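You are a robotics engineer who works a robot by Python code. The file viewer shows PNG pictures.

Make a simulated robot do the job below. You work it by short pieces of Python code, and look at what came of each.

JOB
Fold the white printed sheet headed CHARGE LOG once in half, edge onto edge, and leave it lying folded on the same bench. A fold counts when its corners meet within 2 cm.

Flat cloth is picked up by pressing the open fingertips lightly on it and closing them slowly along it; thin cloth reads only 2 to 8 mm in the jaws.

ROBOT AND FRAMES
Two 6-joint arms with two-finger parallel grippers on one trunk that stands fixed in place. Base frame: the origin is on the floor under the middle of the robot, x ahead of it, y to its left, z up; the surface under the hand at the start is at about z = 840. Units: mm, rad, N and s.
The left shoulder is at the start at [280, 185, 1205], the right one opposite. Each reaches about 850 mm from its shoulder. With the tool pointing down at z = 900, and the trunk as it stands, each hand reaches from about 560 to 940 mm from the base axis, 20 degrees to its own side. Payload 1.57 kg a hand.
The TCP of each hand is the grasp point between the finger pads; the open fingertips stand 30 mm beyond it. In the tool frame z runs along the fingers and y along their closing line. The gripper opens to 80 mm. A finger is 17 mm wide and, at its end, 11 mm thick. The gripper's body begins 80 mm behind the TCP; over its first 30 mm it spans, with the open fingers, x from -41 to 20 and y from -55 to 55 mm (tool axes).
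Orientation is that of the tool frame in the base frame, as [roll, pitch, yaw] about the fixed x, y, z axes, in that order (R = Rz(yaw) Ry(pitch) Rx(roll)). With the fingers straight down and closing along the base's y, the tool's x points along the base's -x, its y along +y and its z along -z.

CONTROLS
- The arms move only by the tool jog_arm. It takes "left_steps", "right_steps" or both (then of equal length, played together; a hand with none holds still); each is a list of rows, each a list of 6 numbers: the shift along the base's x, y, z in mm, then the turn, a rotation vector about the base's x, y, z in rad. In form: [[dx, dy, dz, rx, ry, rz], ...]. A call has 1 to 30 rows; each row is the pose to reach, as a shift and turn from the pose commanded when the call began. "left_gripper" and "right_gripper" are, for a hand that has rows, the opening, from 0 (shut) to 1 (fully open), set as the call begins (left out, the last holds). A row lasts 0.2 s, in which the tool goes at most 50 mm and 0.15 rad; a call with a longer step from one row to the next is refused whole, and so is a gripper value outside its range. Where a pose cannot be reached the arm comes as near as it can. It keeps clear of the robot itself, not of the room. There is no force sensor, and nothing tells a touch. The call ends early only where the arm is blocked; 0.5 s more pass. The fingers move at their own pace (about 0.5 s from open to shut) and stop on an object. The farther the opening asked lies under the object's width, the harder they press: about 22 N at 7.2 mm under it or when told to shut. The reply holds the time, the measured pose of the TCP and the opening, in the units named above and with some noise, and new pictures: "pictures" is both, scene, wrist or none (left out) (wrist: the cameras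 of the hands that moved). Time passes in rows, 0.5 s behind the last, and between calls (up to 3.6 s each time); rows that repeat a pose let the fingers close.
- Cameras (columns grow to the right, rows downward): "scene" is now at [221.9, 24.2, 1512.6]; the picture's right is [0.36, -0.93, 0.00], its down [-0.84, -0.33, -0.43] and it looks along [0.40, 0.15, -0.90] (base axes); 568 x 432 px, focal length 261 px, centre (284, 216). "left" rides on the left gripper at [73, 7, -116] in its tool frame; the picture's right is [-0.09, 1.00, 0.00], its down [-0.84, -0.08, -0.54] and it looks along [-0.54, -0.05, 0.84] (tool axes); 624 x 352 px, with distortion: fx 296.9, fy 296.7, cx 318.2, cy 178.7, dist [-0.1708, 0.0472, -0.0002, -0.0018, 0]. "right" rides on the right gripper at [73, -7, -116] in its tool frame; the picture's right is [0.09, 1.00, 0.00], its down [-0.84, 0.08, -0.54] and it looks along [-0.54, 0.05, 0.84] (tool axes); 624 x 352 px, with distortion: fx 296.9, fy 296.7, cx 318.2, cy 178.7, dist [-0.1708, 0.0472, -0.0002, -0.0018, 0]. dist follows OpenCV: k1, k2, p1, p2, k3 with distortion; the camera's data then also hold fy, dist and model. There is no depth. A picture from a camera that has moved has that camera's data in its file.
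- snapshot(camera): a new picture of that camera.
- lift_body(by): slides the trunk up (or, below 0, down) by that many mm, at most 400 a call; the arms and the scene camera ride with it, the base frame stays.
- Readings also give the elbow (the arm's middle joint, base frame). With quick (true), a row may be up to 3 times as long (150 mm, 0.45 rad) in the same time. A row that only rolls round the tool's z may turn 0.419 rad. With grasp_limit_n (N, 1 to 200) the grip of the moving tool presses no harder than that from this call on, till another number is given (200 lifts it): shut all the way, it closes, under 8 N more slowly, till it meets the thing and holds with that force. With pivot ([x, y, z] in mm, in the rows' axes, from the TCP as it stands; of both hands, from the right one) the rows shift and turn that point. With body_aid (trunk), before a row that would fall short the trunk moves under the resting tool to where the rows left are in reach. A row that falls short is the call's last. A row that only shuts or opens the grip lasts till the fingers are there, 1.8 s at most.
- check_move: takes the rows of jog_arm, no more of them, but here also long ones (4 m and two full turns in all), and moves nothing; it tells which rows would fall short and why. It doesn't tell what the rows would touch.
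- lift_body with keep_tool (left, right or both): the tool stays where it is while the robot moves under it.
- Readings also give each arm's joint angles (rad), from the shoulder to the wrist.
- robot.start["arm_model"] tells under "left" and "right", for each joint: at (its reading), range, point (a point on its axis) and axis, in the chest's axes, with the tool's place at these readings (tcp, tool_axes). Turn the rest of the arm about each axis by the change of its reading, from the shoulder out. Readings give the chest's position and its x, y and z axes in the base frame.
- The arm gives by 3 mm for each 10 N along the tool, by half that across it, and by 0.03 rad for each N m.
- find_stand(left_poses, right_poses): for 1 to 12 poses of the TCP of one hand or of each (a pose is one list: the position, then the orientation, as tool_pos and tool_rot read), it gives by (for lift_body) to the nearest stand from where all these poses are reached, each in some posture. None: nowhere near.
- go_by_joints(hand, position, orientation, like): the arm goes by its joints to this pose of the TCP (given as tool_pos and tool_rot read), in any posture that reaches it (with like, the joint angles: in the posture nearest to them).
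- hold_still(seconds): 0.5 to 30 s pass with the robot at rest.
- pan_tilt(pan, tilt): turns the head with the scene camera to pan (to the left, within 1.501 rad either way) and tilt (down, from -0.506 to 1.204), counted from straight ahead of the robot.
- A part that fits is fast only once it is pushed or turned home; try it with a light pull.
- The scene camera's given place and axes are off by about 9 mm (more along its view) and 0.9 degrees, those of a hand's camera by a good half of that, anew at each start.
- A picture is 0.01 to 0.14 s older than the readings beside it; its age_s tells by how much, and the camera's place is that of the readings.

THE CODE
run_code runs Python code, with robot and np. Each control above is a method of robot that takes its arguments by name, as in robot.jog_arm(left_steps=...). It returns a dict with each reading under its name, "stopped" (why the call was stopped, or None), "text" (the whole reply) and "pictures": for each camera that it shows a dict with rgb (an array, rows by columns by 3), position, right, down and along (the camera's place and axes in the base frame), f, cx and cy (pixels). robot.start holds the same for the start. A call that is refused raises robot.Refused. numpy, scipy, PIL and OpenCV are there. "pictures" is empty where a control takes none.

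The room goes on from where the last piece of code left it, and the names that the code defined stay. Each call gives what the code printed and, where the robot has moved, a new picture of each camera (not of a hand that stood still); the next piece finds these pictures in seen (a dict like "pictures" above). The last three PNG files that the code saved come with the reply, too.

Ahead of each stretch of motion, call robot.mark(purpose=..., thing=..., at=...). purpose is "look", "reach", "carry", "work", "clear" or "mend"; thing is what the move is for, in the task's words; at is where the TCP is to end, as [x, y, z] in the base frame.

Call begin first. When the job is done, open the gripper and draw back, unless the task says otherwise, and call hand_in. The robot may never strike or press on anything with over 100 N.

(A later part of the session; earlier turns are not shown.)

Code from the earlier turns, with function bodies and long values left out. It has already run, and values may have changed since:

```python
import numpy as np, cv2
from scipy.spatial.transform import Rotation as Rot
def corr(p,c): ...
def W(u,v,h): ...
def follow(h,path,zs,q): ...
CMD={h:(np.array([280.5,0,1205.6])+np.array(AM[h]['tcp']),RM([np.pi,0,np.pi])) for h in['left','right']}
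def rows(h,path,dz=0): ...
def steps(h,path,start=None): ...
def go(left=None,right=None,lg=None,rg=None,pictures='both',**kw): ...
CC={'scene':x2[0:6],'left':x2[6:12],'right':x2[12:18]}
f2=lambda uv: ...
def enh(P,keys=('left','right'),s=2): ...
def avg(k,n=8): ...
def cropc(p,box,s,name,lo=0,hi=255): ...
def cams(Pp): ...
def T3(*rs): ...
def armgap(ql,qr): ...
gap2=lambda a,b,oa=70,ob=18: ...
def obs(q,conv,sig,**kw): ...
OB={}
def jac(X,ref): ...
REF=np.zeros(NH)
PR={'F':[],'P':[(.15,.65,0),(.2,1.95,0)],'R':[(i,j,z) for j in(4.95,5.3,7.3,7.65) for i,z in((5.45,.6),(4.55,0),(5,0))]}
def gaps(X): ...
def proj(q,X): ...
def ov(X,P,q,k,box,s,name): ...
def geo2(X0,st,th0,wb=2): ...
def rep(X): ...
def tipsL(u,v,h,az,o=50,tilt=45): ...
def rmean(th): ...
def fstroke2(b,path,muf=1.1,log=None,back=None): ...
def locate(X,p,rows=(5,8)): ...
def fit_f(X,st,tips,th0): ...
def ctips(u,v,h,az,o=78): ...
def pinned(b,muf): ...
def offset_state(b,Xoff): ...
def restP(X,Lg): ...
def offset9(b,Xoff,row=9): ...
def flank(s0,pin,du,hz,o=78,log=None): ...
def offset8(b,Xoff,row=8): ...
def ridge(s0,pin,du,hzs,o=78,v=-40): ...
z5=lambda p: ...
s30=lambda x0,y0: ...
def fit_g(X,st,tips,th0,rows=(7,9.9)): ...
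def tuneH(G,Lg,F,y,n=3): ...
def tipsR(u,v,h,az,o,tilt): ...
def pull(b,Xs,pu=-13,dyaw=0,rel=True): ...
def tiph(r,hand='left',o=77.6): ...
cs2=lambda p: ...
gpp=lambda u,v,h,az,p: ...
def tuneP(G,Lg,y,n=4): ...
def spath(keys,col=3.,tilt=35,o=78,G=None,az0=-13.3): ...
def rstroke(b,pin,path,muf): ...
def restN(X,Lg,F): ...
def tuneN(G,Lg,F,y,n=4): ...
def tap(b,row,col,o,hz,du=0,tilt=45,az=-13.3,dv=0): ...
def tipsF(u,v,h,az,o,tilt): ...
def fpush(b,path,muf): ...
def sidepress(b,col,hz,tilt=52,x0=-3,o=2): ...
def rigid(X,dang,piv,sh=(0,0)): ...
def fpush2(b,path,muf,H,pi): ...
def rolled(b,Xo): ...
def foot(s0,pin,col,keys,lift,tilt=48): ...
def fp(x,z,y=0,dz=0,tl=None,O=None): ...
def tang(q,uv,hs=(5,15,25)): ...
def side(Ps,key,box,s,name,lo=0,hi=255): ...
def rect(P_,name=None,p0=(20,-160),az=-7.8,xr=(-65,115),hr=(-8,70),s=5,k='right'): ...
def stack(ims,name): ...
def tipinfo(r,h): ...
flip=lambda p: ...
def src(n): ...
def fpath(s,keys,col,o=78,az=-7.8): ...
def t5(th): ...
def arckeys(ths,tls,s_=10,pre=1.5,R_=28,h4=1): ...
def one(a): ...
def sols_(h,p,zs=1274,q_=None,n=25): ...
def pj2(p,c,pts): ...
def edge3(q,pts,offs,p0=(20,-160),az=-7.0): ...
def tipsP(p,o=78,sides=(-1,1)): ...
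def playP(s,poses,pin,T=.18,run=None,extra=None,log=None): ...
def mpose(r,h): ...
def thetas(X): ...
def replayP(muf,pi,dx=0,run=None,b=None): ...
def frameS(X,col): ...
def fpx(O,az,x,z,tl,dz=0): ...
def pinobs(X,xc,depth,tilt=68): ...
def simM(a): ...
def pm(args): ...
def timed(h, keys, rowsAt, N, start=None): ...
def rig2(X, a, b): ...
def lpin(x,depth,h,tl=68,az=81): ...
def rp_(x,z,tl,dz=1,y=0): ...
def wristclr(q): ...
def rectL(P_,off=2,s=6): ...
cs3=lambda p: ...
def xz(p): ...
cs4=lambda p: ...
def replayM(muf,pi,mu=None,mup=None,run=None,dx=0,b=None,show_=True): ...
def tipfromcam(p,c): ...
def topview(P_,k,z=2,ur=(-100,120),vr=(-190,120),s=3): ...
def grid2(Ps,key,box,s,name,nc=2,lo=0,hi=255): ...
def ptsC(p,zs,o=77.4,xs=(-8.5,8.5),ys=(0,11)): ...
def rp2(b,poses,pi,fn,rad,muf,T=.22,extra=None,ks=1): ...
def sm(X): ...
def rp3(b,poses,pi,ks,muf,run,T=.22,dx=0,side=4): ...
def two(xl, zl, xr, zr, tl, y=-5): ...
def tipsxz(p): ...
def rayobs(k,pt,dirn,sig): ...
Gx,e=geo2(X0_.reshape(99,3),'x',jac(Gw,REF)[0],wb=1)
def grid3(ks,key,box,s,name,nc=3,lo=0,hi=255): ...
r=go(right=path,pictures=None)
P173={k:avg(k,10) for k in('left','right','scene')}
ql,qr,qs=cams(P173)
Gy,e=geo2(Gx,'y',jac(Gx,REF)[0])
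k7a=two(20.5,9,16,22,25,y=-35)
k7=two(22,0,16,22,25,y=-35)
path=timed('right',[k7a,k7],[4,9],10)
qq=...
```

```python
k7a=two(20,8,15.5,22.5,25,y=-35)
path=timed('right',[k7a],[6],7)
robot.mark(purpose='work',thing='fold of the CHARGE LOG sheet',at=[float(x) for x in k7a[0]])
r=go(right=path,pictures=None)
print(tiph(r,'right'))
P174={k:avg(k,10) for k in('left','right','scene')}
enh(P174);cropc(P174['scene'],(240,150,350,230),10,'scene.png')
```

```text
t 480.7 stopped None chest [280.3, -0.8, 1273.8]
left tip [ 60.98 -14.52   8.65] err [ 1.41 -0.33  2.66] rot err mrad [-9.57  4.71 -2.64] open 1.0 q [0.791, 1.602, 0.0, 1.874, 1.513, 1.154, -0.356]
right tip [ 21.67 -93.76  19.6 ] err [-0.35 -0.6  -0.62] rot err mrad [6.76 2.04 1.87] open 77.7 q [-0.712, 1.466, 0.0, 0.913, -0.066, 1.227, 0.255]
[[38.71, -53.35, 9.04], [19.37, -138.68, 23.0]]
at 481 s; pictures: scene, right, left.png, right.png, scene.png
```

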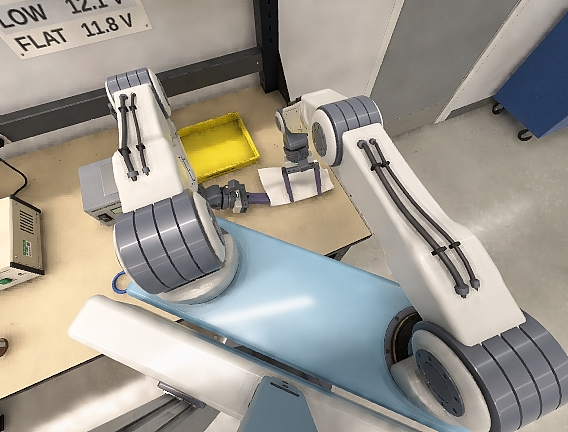

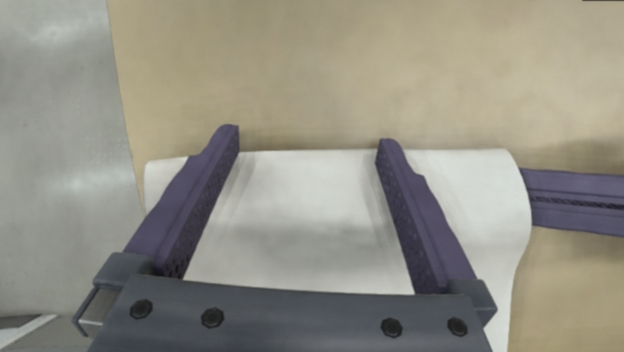

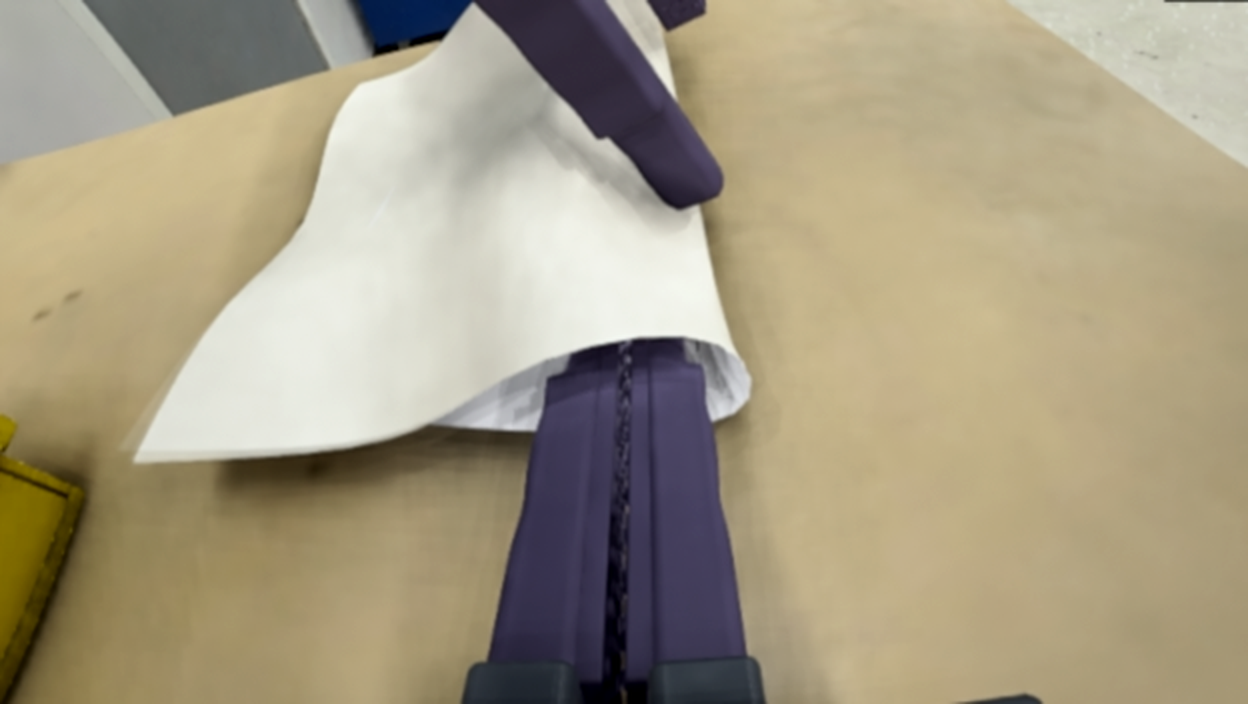

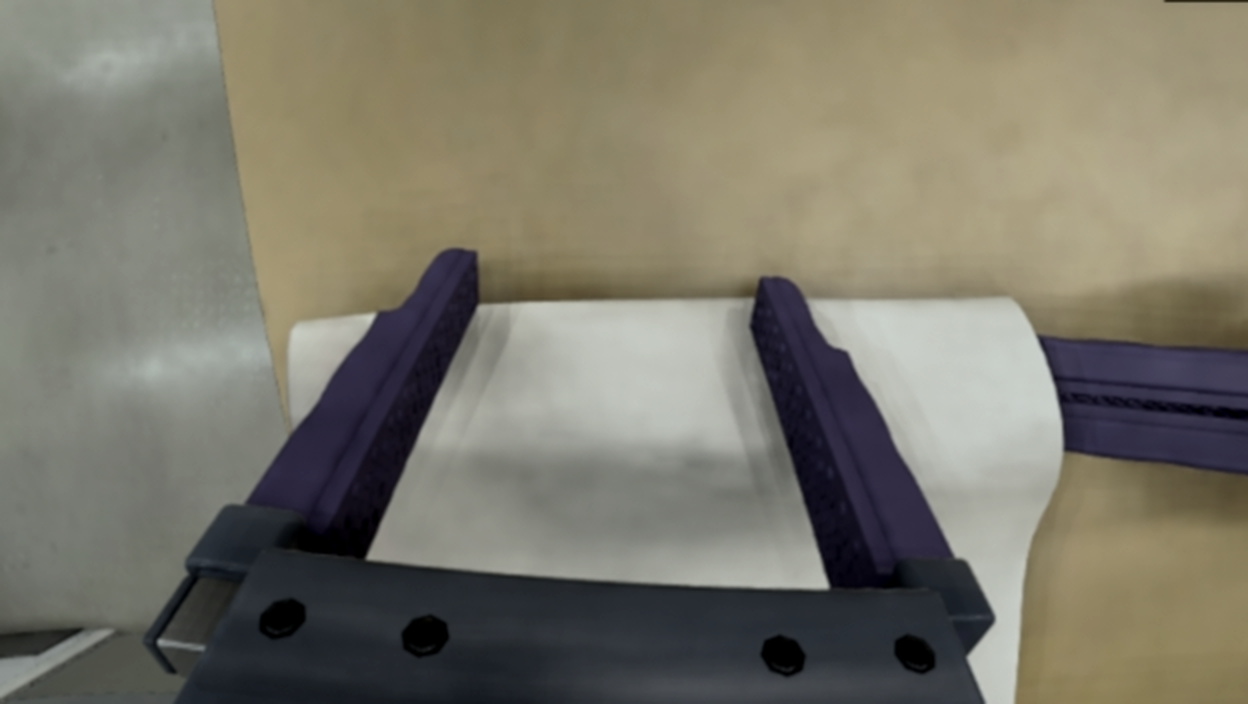

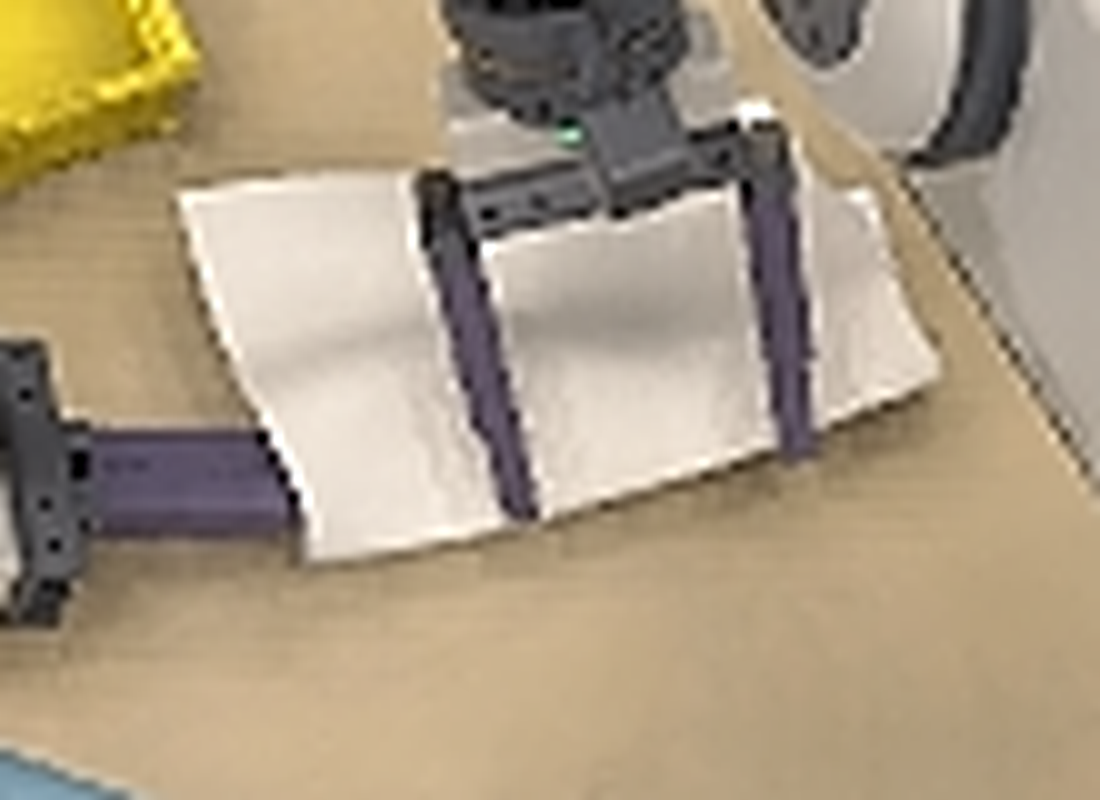

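```python
P175={k:avg(k,10) for k in('left','right','scene')}
ql,qr,qs=cams(P175)
OB['z']=obs(ql,f2,1.0,D=(135,462),
 tl=[(200,461),(280,456),(350,447),(400,435),(440,419),(480,394),(520,372),(570,353),(620,341),(670,336),(710,341),(735,354),(748,375)],
 bl=[(742,410),(715,421),(535,432),(480,430),(440,426)],
 tf=[(165,402),(195,347),(230,300),(270,262),(300,226),(318,175),(335,118),(355,88)],
 fo=[(728,330),(716,285),(706,240),(700,210),(676,95),(666,40)])
OB['z']+=obs(qr,f2,.7,fo=[(300,322),(340,317),(372,313),(485,303),(550,301),(620,299),(700,298),(830,299),(900,298),(1000,296)],tl=[(1028,313),(1048,355),(1061,410),(1062,460),(1045,510),(1029,550),(1020,620),(1016,690)],tr=[(288,350),(290,410)])
OB['z']+=obs(qs,cs4,1.5,D=(178,195),B=(872,192),tl=[(205,290),(235,365),(262,425),(285,470)],tf=[(250,182),(330,172),(400,172)],fo=[(330,560),(400,548),(490,527),(560,512),(650,487),(770,446),(830,422),(880,402),(930,382)])
OB['z']+=[o for o in OB['x'] if o[0]=='A']
PR['z']=PR['x']
Gz,e=geo2(Gy,'z',jac(Gy,REF)[0],wb=1.2);print(e);rep(Gz);print(thetas(Gz))
ov(Gz,P175,ql,'left',(60,0,400,270),3,'o1.png');ov(Gz,P175,qr,'right',(120,110,540,352),3,'o2.png');ov(Gz,P175,qs,'scene',(240,150,350,230),9,'o3.png')
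```

```text
0.6832292768510971
D-A [33. 10. 28.] 45  C-B [50. 12. -5.] 52 hmax 44
r2   -3    1   -1   -1    2   -4   -5    3 |d   4  -7   5   0 -11  -8  -2   9 |c   3  -3   1  10   6   2  -6
r3   12   16   15   18   30   39   47   48 |d   0   3   4   5   5  10  10   8 |c  -1  -2  -2  -1  -3  -7  -6
r4   95  101  106  114  122  132  118  110 |d  13  11  17  18  24 -10  -3  -1 |c -10  -9 -13 -14 -19   8   2
r5   43   39   44   30   10    3    6   10 |d   5  25  -2  -6 -20   2   4  37 |c  -5 -15   2   8 -12   5  -1
r6   38    5  -16  -17   -6   -3    8  -10 |d -23 -32  -8  -4   6  21  10 -23 |c  30   6   3  -4 -15  -7  18
r7   27   62   74   82   83   70   62   77 |d  21   9   8   7   1  -1  -2  -6 |c  -6  -6  -6  -5   1   1   4
r8  -50  -60  -62  -62  -46  -43  -47  -38 |d  -5   4   8  25   2  -6   6 -13 |c   3  -3  -6 -21  -2   4  -5
r9    0    4    5    1   -1    2    0    7 |d  10   8  20  -1  -3   5  -3  32 |c  -1  -4  -2 -19  -4   6 -12
[[140, 1, 0], [114, 3, 10], [88, 9, 1], [61, 14, 0], [33, 18, 5], [41, 17, 32], [67, 17, 43], [94, 18, 34], [118, 17, 20], [146, 14, 23], [173, 11, 28]]
[[135, -52, 3], [107, -48, 3], [80, -44, 2], [52, -40, 0], [26, -36, 7], [41, -37, 30], [68, -36, 31], [95, -36, 40], [113, -37, 19], [141, -40, 22], [168, -42, 20]]
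[[127, -106, 4], [99, -101, 2], [72, -97, 1], [44, -93, 1], [18, -89, 10], [41, -90, 26], [69, -90, 29], [94, -90, 42], [108, -91, 18], [135, -92, 10], [161, -92, 2]]
[[117, -159, 6], [91, -153, 14], [64, -150, 11], [37, -146, 4], [13, -142, 19], [39, -142, 30], [65, -142, 39], [93, -144, 43], [106, -145, 19], [134, -145, 13], [160, -146, 4]]
[[104, -212, 5], [83, -206, 22], [57, -203, 13], [30, -200, 8], [10, -196, 27], [35, -195, 40], [62, -195, 35], [89, -197, 44], [105, -198, 21], [133, -199, 17], [155, -200, 0]]
[106 123 147 156 153]
at 481 s; pictures: o1.png, o2.png, o3.png
```

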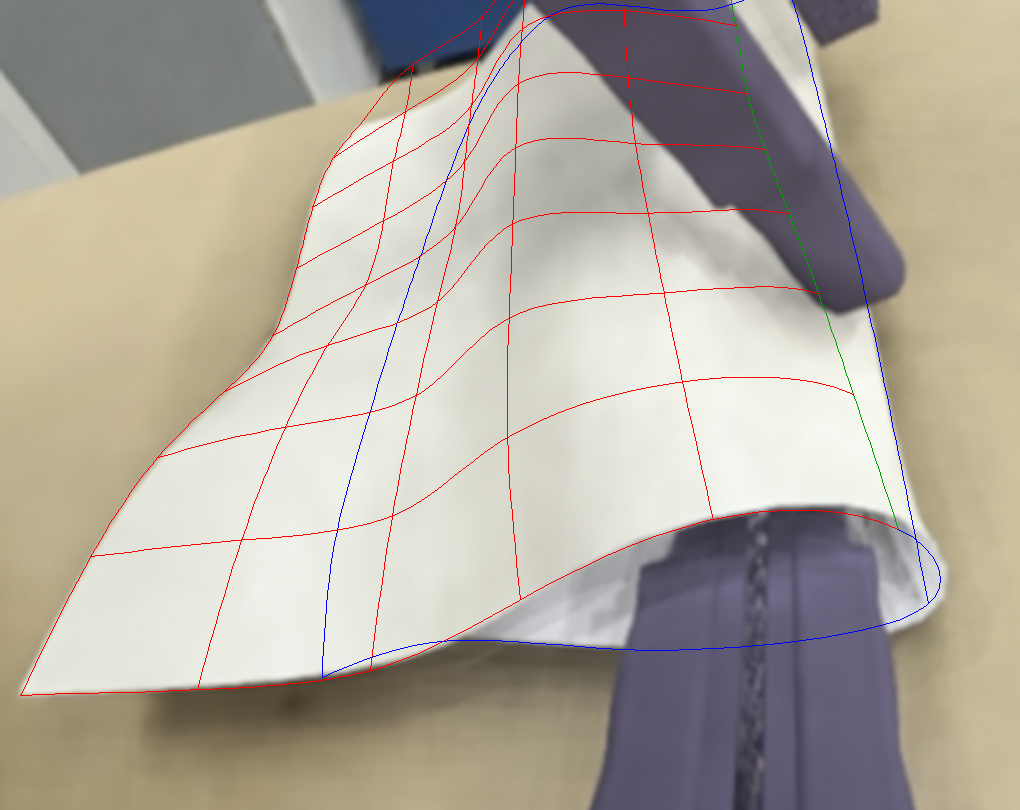

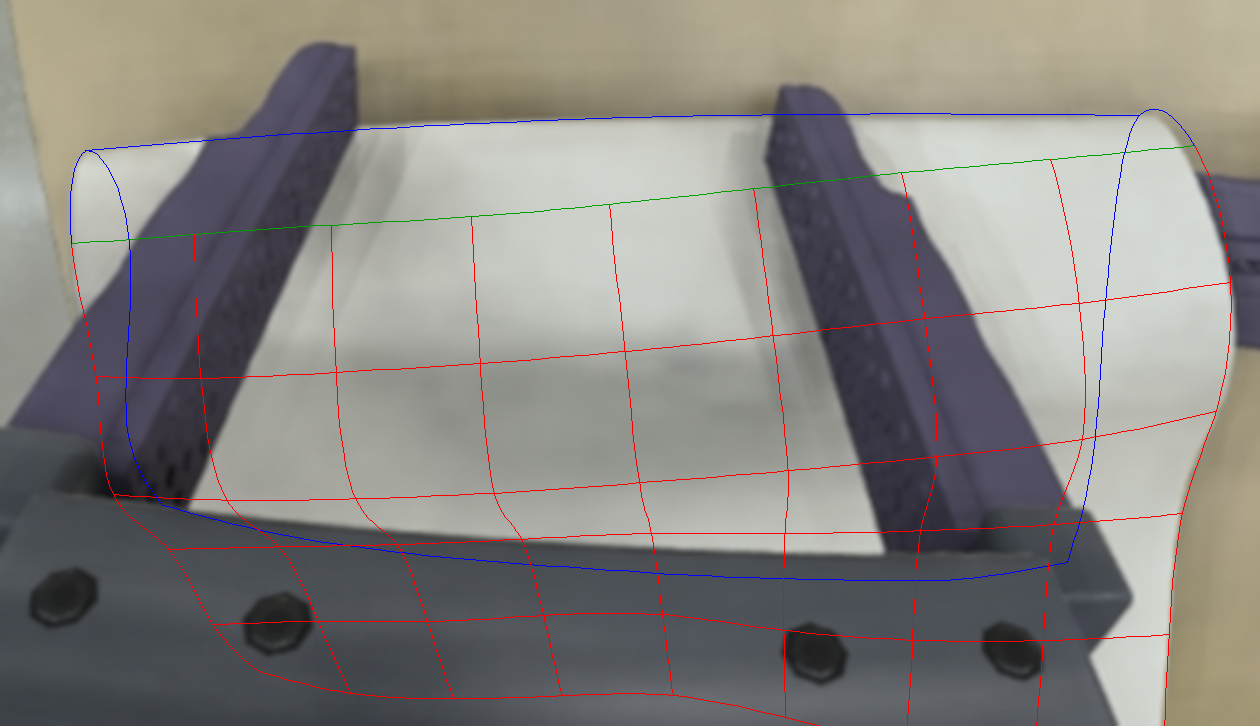

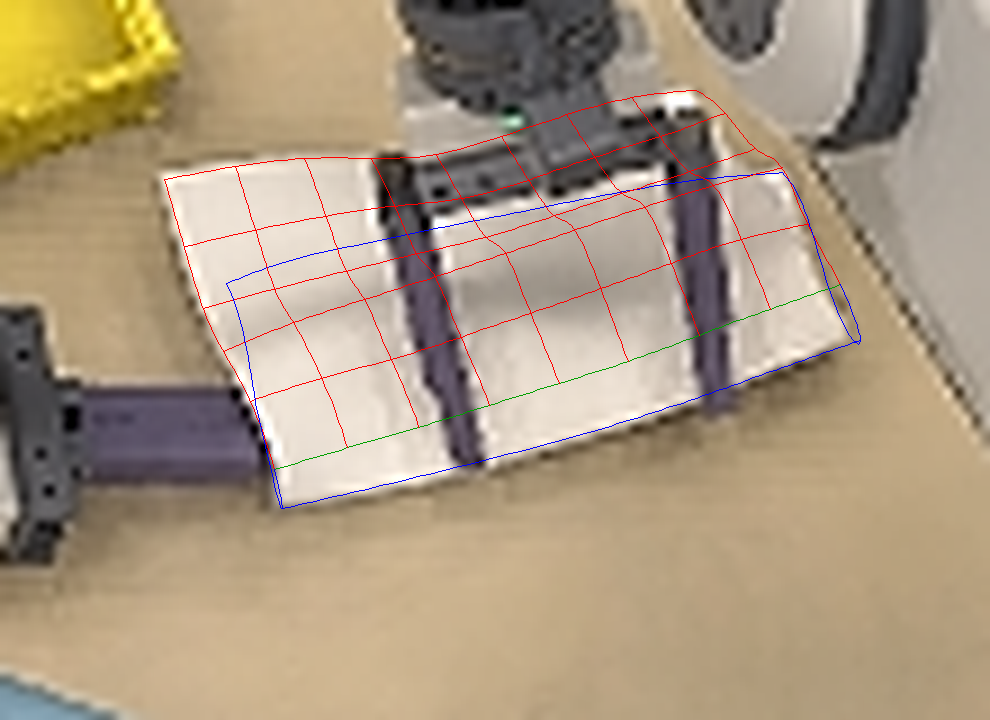

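```python
k7=two(21,-0.5,15,21.5,25,y=-35)
path=timed('right',[k7],[6],8)
robot.mark(purpose='work',thing='fold of the CHARGE LOG sheet',at=[float(x) for x in k7[0]])
r=go(right=path,pictures=None)
print(tiph(r,'right'))
P176={k:avg(k,10) for k in('left','right','scene')}
enh(P176);cropc(P176['scene'],(240,150,350,230),10,'scene.png')
```

```text
t 482.7 stopped None chest [279.2, -0.4, 1273.9]
left tip [ 60.99 -14.61   8.65] err [ 1.34 -0.41  2.66] rot err mrad [-10.2    0.66  -1.25] open 1.0 q [0.791, 1.602, 0.0, 1.873, 1.515, 1.154, -0.36]
right tip [ 22.71 -92.11  20.81] err [ 0.1  -0.49  5.48] rot err mrad [20.82  1.12  2.95] open 76.4 q [-0.742, 1.494, 0.0, 0.857, -0.11, 1.276, 0.337]
[[40.14, -52.82, 7.13], [19.82, -136.64, 27.41]]
at 483 s; pictures: scene, right, left.png, right.png, scene.png
```

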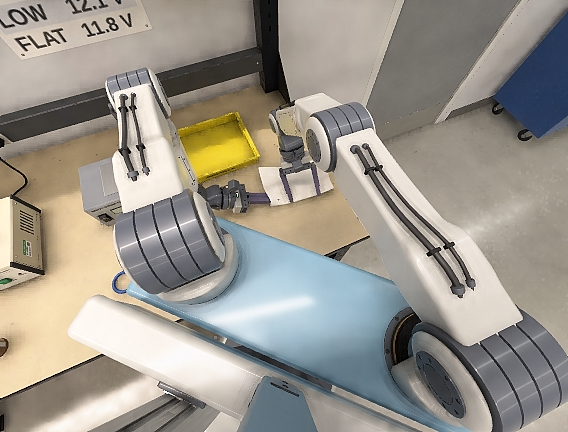

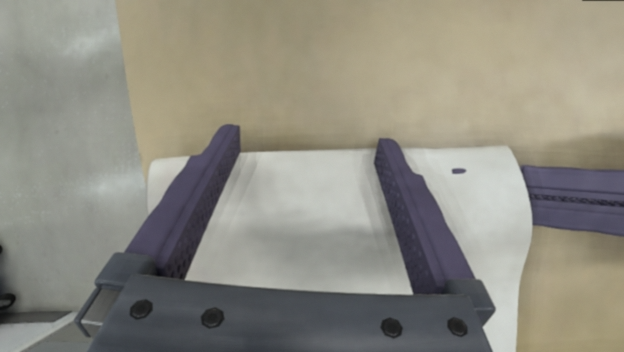

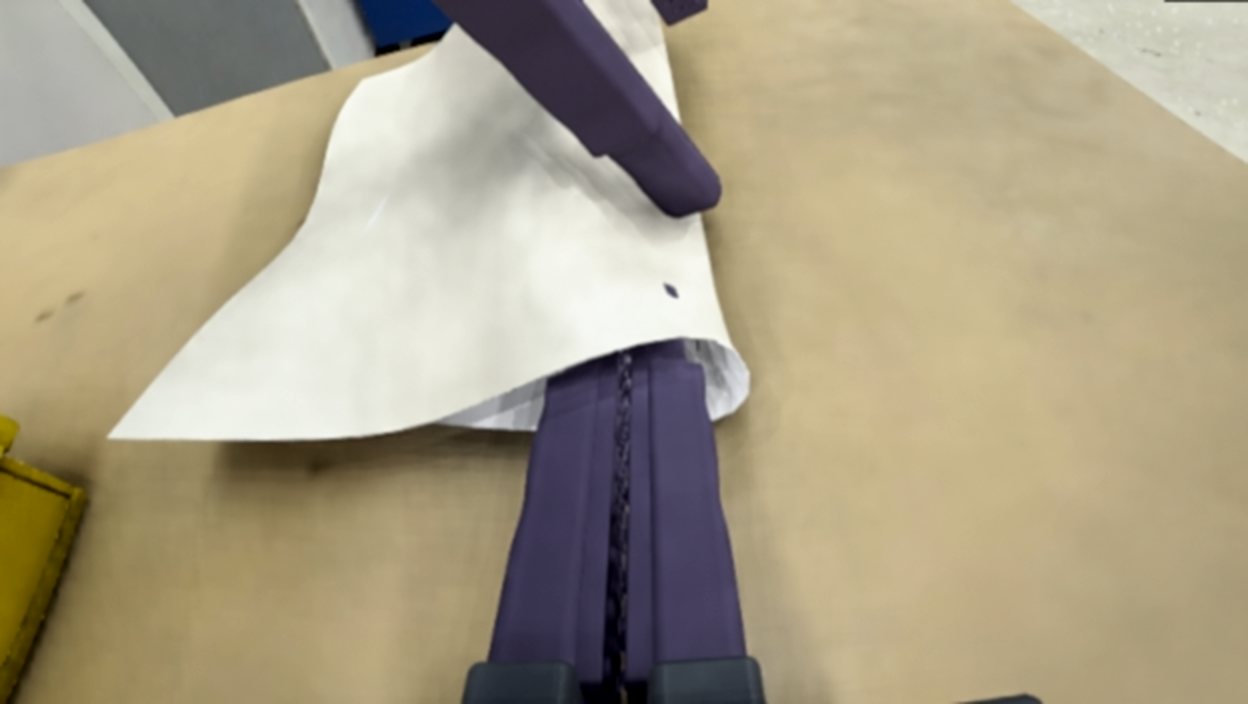

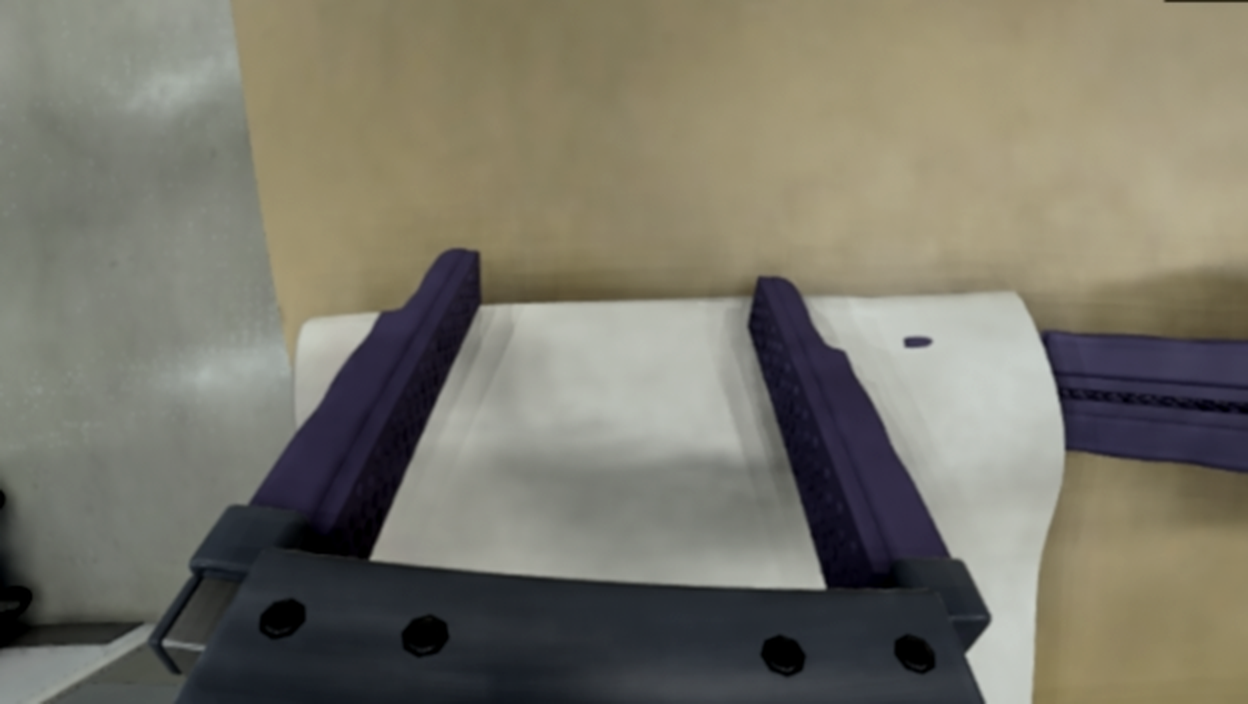

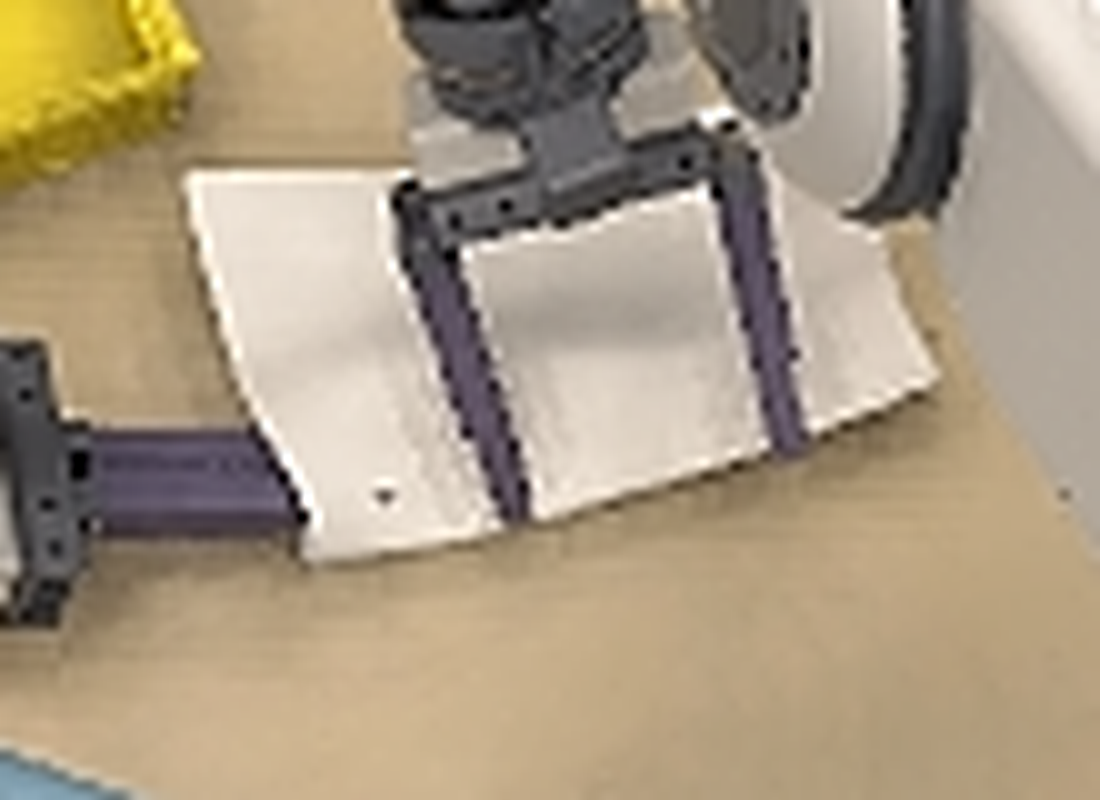

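```python
for n in ('Gs','Gt','Gv','Gw','Gx'):
    X=globals()[n];print(n,gaps(X),thetas(X))
import copy
def camat(pose,ref=P176['right'],refpose=None):
    T0=np.array(r['right_tool_pos']);R0=Rot.from_euler('xyz',r['right_tool_rot']).as_matrix()
    q=dict(corr(ref,CC['right']));M=pose[1]@R0.T
    q['position']=pose[0]+M@(np.array(q['position'])-T0)
    for k in('right','down','along'): q[k]=M@np.array(q[k])
    return q
cor={'A':(141,1,11),'B':(103,-211.5,13),'C':(108,-200,27),'D':(128,8,6)}
for x,z,tl in [(-25,55,5),(0,70,0),(30,70,0),(60,65,5),(90,60,5),(110,60,5),(60,80,0)]:
    p=two(x,z,x,z,tl,y=-28);q=camat(p)
    print(x,z,tl,{k:np.round(proj(q,np.array([W(*c)]))[0]*2).astype(int).tolist() for k,c in cor.items()})
```

```text
Gs D-A [-24.  10.  -4.] 26  C-B [-3. 12. 14.] 19 hmax 50 [27 28 33 40 53]
Gt D-A [-19.   9.   5.] 21  C-B [-1.  9. -0.] 9 hmax 51 [39 39 39 40 47]
Gv D-A [ 10. -15.  -5.] 19  C-B [-10. -10.  -5.] 15 hmax 54 [93 82 73 64 64]
Gw D-A [ 18. -16.  -8.] 25  C-B [-7. -9. -6.] 13 hmax 56 [117 102  91  82  83]
Gx D-A [25. 14. -4.] 29  C-B [45. 12. 16.] 49 hmax 49 [119 121 136 150 173]
-25 55 5 {'A': 822, 'B': 373, 'C': 389, 'D': 836}
0 70 0 {'A': 825, 'B': 382, 'C': 399, 'D': 839}
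30 70 0 {'A': 842, 'B': 373, 'C': 389, 'D': 857}
60 65 5 {'A': 865, 'B': 355, 'C': 372, 'D': 880}
90 60 5 {'A': 889, 'B': 341, 'C': 358, 'D': 904}
110 60 5 {'A': 903, 'B': 335, 'C': 352, 'D': 918}
60 80 0 {'A': 854, 'B': 371, 'C': 388, 'D': 869}
at 483 s; pictures: none, as the robot has not moved
```

```python
for x,z,tl in [(-25,55,5),(0,70,0),(30,70,0),(60,65,5),(90,60,5),(110,60,5),(60,80,0)]:
    p=two(x,z,x,z,tl,y=-28);q=camat(p)
    print(x,z,tl,{k:np.round(np.ravel(proj(q,np.array([W(*c)])))*2).astype(int).tolist() for k,c in cor.items()})
```

```text
-25 55 5 {'A': [822, 546], 'B': [373, 519], 'C': [389, 548], 'D': [836, 518]}
0 70 0 {'A': [825, 466], 'B': [382, 437], 'C': [399, 464], 'D': [839, 439]}
30 70 0 {'A': [842, 419], 'B': [373, 386], 'C': [389, 413], 'D': [857, 389]}
60 65 5 {'A': [865, 388], 'B': [355, 350], 'C': [372, 375], 'D': [880, 354]}
90 60 5 {'A': [889, 330], 'B': [341, 286], 'C': [358, 310], 'D': [904, 295]}
110 60 5 {'A': [903, 284], 'B': [335, 236], 'C': [352, 258], 'D': [918, 247]}
60 80 0 {'A': [854, 354], 'B': [371, 317], 'C': [388, 342], 'D': [869, 323]}
at 483 s; pictures: none, as the robot has not moved
```

```python
ks=[two(19,10,14,26,25,y=-35),two(10,27,8,32,22,y=-35),two(0,44,0,45,16,y=-34),two(12,66,12,66,10,y=-32),two(55,72,55,72,6,y=-30),two(100,66,100,66,5,y=-28)]
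path=timed('right',ks,[3,7,10,13,16,20],21)
print(steps('right',path))
robot.mark(purpose='clear',thing='fold of the CHARGE LOG sheet',at=[float(x) for x in ks[-1][0]])
r=go(right=path,pictures=None)
r=robot.hold_still(seconds=1.5)
P177={k:avg(k,10) for k in('left','right','scene')}
enh(P177);cropc(P177['scene'],(240,150,350,230),10,'scene.png')
```

```text
(np.float64(16.018217877384853), 0.04255293622843451)
t 487.6 stopped None chest [279.7, -0.2, 1273.7]
left tip [ 60.88 -14.6    8.67] err [ 1.34 -0.41  2.66] rot err mrad [-10.5    5.22  -3.57] open 1.0 q [0.791, 1.602, 0.0, 1.874, 1.513, 1.154, -0.356]
right tip [ 102.58 -101.16   68.83] err [-0.49  0.84  0.67] rot err mrad [ 5.33  3.87 -0.82] open 77.6 q [-0.667, 1.232, 0.0, 1.152, 0.017, 0.848, 0.077]
at 490 s; pictures: scene, right, left.png, right.png, scene.png
```

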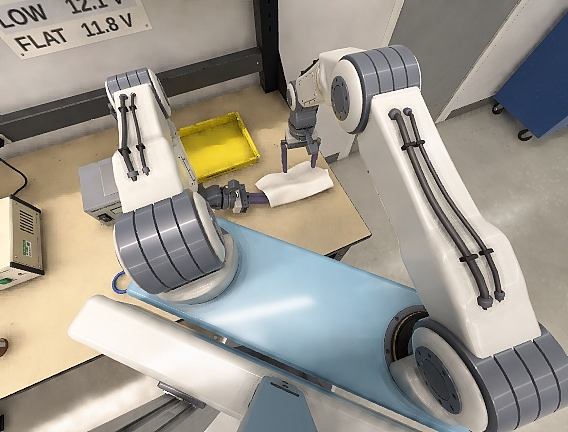

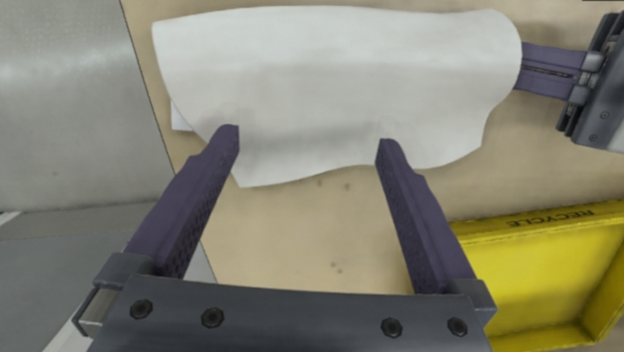

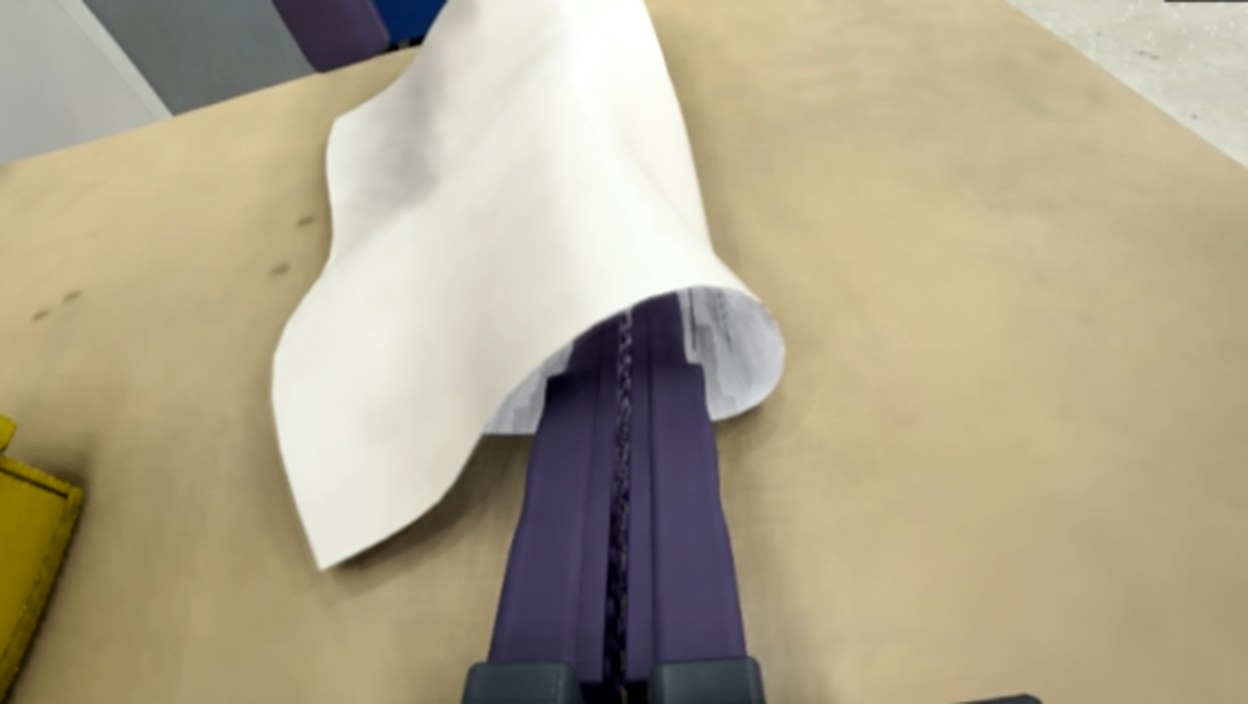

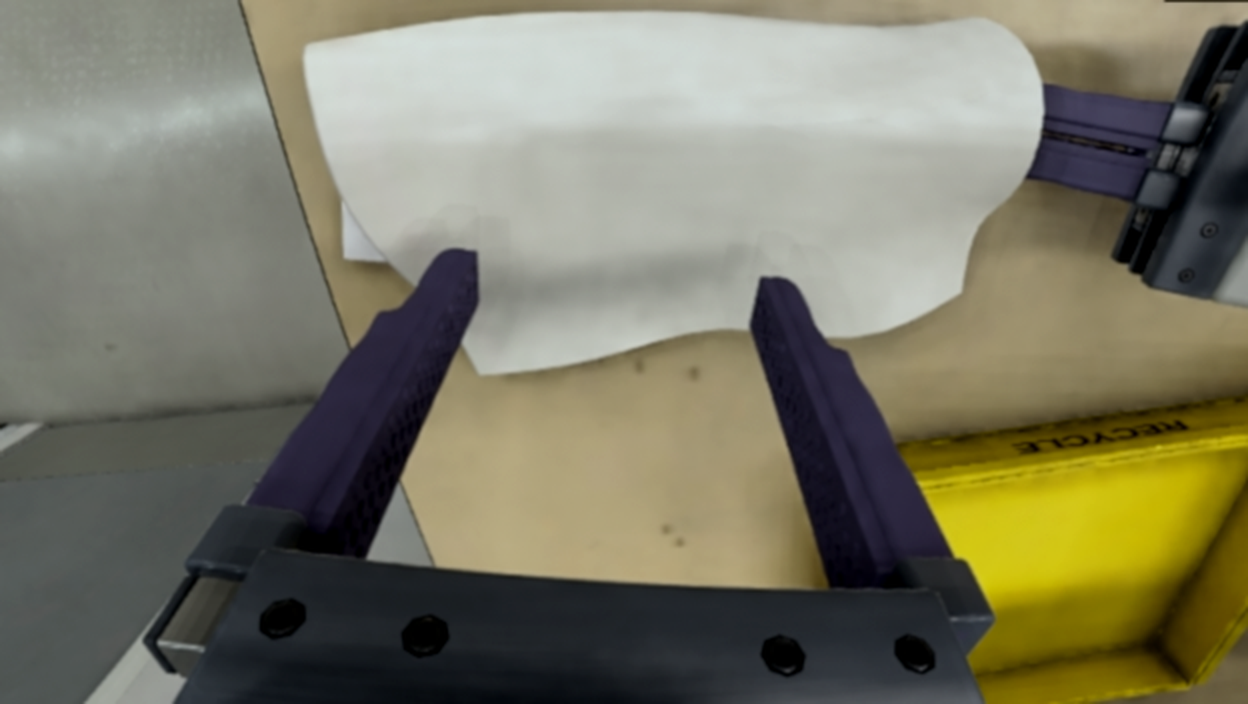

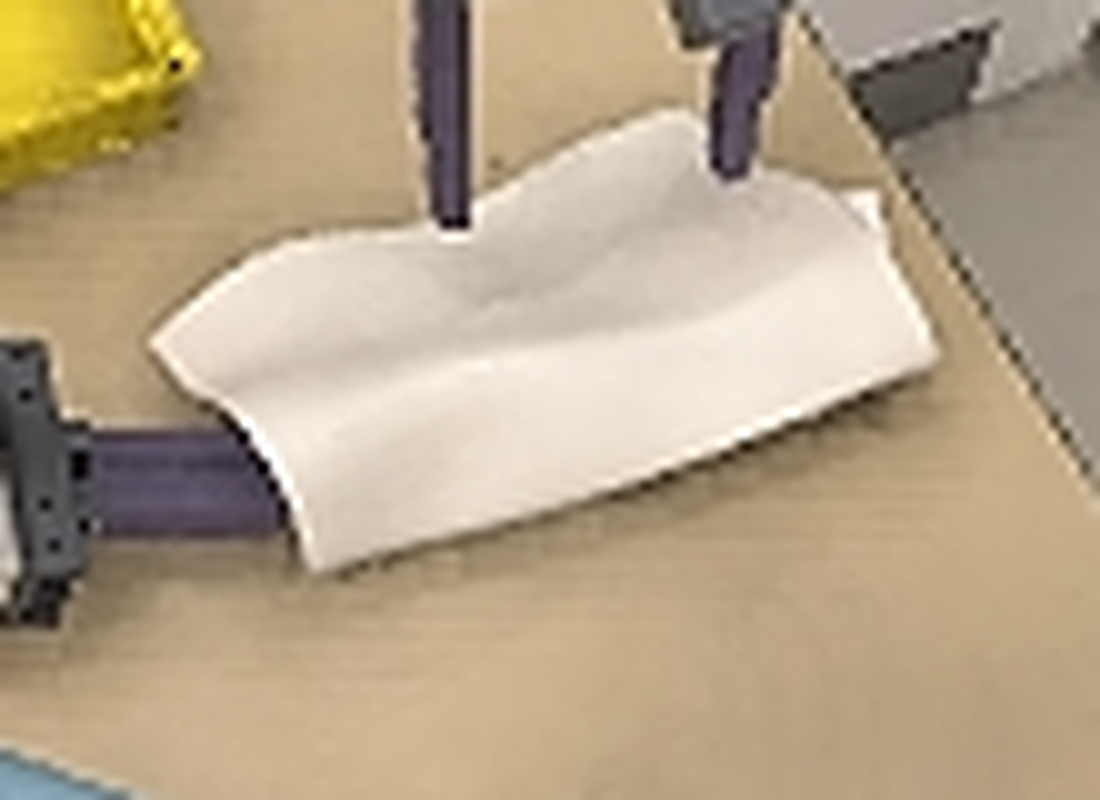

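```python
P178={k:avg(k,10) for k in('left','right','scene')}
print([np.abs(P178[k]['rgb'].astype(float)-P177[k]['rgb']).max() for k in P178])
ql,qr,qs=cams(P178)
print('D',T3((ql,f2((322,570))),(qr,f2((962,292))),(qs,cs4((150,345)))))
print('C',T3((ql,f2((334,120))),(qr,f2((480,375))),(qs,cs4((668,108)))))
print('B',T3((qr,f2((344,260))),(qs,cs4((876,192)))))
OB['a2']=obs(ql,f2,1.0,D=(322,570),C=(334,120),
 tl=[(360,552),(400,530),(440,499),(465,462),(484,430),(520,383),(560,348),(600,321),(650,297),(700,286),(745,293),(772,316),(785,355)],
 bl=[(778,388),(755,408),(718,421),(535,433),(490,434)],
 tf=[(300,510),(280,440),(272,385),(287,322),(328,258),(331,220),(326,160)],tr=[(365,103),(395,80),(420,45),(445,5)],
 fo=[(750,290),(715,253),(703,205),(690,140),(670,75),(648,5)])
OB['a2']+=obs(qr,f2,.7,D=(962,292),C=(480,375),B=(344,260),fo=[(315,43),(380,32),(450,20),(550,12),(650,11),(750,18),(850,26),(920,24),(970,18)],
 tl=[(1005,28),(1032,60),(1044,105),(1040,145),(1025,180),(1000,205),(978,230),(966,265)],tr=[(305,70),(315,120),(330,170),(350,210),(385,258),(412,285),(465,352)],
 tf=[(530,371),(600,358),(670,339),(730,329),(850,337),(890,329),(930,310)])
OB['a2']+=obs(qs,cs4,1.5,D=(150,345),C=(668,108),B=(876,192),tl=[(180,385),(225,408),(270,455),(295,510)],tf=[(200,297),(280,245),(350,232),(420,228),(500,190),(570,148)],tr=[(780,172),(840,200),(885,255),(915,305)],fo=[(330,572),(400,550),(500,522),(600,490),(700,455),(800,420),(900,380)])
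OB['a2']+=[o for o in OB['x'] if o[0]=='A']
PR['a2']=PR['x']
Ga2,e=geo2(Gz,'a2',jac(Gx,REF)[0],wb=1.0);print(e);rep(Ga2);print(thetas(Ga2))
ov(Ga2,P178,ql,'left',(60,0,420,300),3,'o1.png');ov(Ga2,P178,qr,'right',(120,0,540,220),3,'o2.png');ov(Ga2,P178,qs,'scene',(240,150,350,230),9,'o3.png')
```

```text
[np.float64(47.0), np.float64(3.0), np.float64(2.0)]
D (array([137.9,  37.3,   7.1]), [0.7, 1.8, 1.2])
C (array([ 164.8, -167.3,    0.3]), [0.5, 3.3, 3.5])
B (array([ 106.5, -216.5,    0.3]), [0.5, 0.5])
0.9732047392789425
D-A [-1. 35.  8.] 36  C-B [ 64.  38. -15.] 76 hmax 59
r2    0    2    2    1    7    1   -5    9 |d   5 -10   5   0  -7 -11  -5  22 |c   8  -3   1   7  10   5 -14
r3   17   22   24   32   45   63   78   76 |d  -2   9  10  13  13  17  18  16 |c   3  -6  -7  -7  -8 -12 -11
r4   74   99   82   88   94  103   81   63 |d  48 -15  21  22  32 -14 -10  -8 |c -36  11 -15 -16 -23  12   9
r5    7    7   40   29    8    7   14   31 |d -16  73   5   1 -15   1  17  25 |c -35 -31  -2   7 -22   5  -9
r6   68   12  -19  -19   -6    0   16   12 |d -12 -38   1   3   9  40  20  10 |c  32   0  -2  -6 -29 -13  -5
r7   56  103  103  103   98   73   53   35 |d  31   2   2   3   3 -10 -15 -23 |c -14  -1  -1  -2   5  10  13
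r8  -23  -60  -69  -71  -66  -45  -34  -17 |d -53 -12   1  10  21   0   2   7 |c  29   9   0  -7 -16  -2  -5
r9    1    9    3   11    9  -10  -22  -32 |d   0  -8  23  17 -27 -15  -7  11 |c  21  15  -9  -4   4  11   5
[[139, 2, 0], [114, 7, 11], [88, 13, 4], [61, 18, 1], [34, 22, 8], [32, 20, 36], [48, 22, 59], [75, 29, 58], [93, 33, 36], [111, 34, 15], [138, 37, 8]]
[[134, -50, 6], [107, -45, 6], [79, -40, 4], [52, -36, 0], [26, -31, 9], [35, -29, 35], [62, -26, 43], [86, -23, 57], [93, -21, 31], [121, -17, 28], [149, -13, 24]]
[[125, -103, 10], [98, -98, 6], [71, -94, 3], [43, -89, 0], [21, -85, 16], [42, -83, 35], [69, -79, 40], [93, -77, 53], [99, -74, 26], [126, -70, 20], [148, -64, 4]]
[[115, -156, 13], [88, -150, 19], [61, -146, 13], [35, -142, 4], [20, -138, 27], [44, -134, 40], [70, -131, 50], [98, -130, 48], [106, -127, 21], [131, -122, 9], [158, -117, 6]]
[[102, -209, 15], [78, -202, 28], [55, -199, 14], [27, -195, 10], [23, -191, 37], [44, -186, 55], [72, -185, 52], [96, -184, 39], [116, -180, 19], [139, -175, 4], [166, -170, 0]]
[ 87 108 138 150 138]
at 490 s; pictures: o1.png, o2.png, o3.png
```

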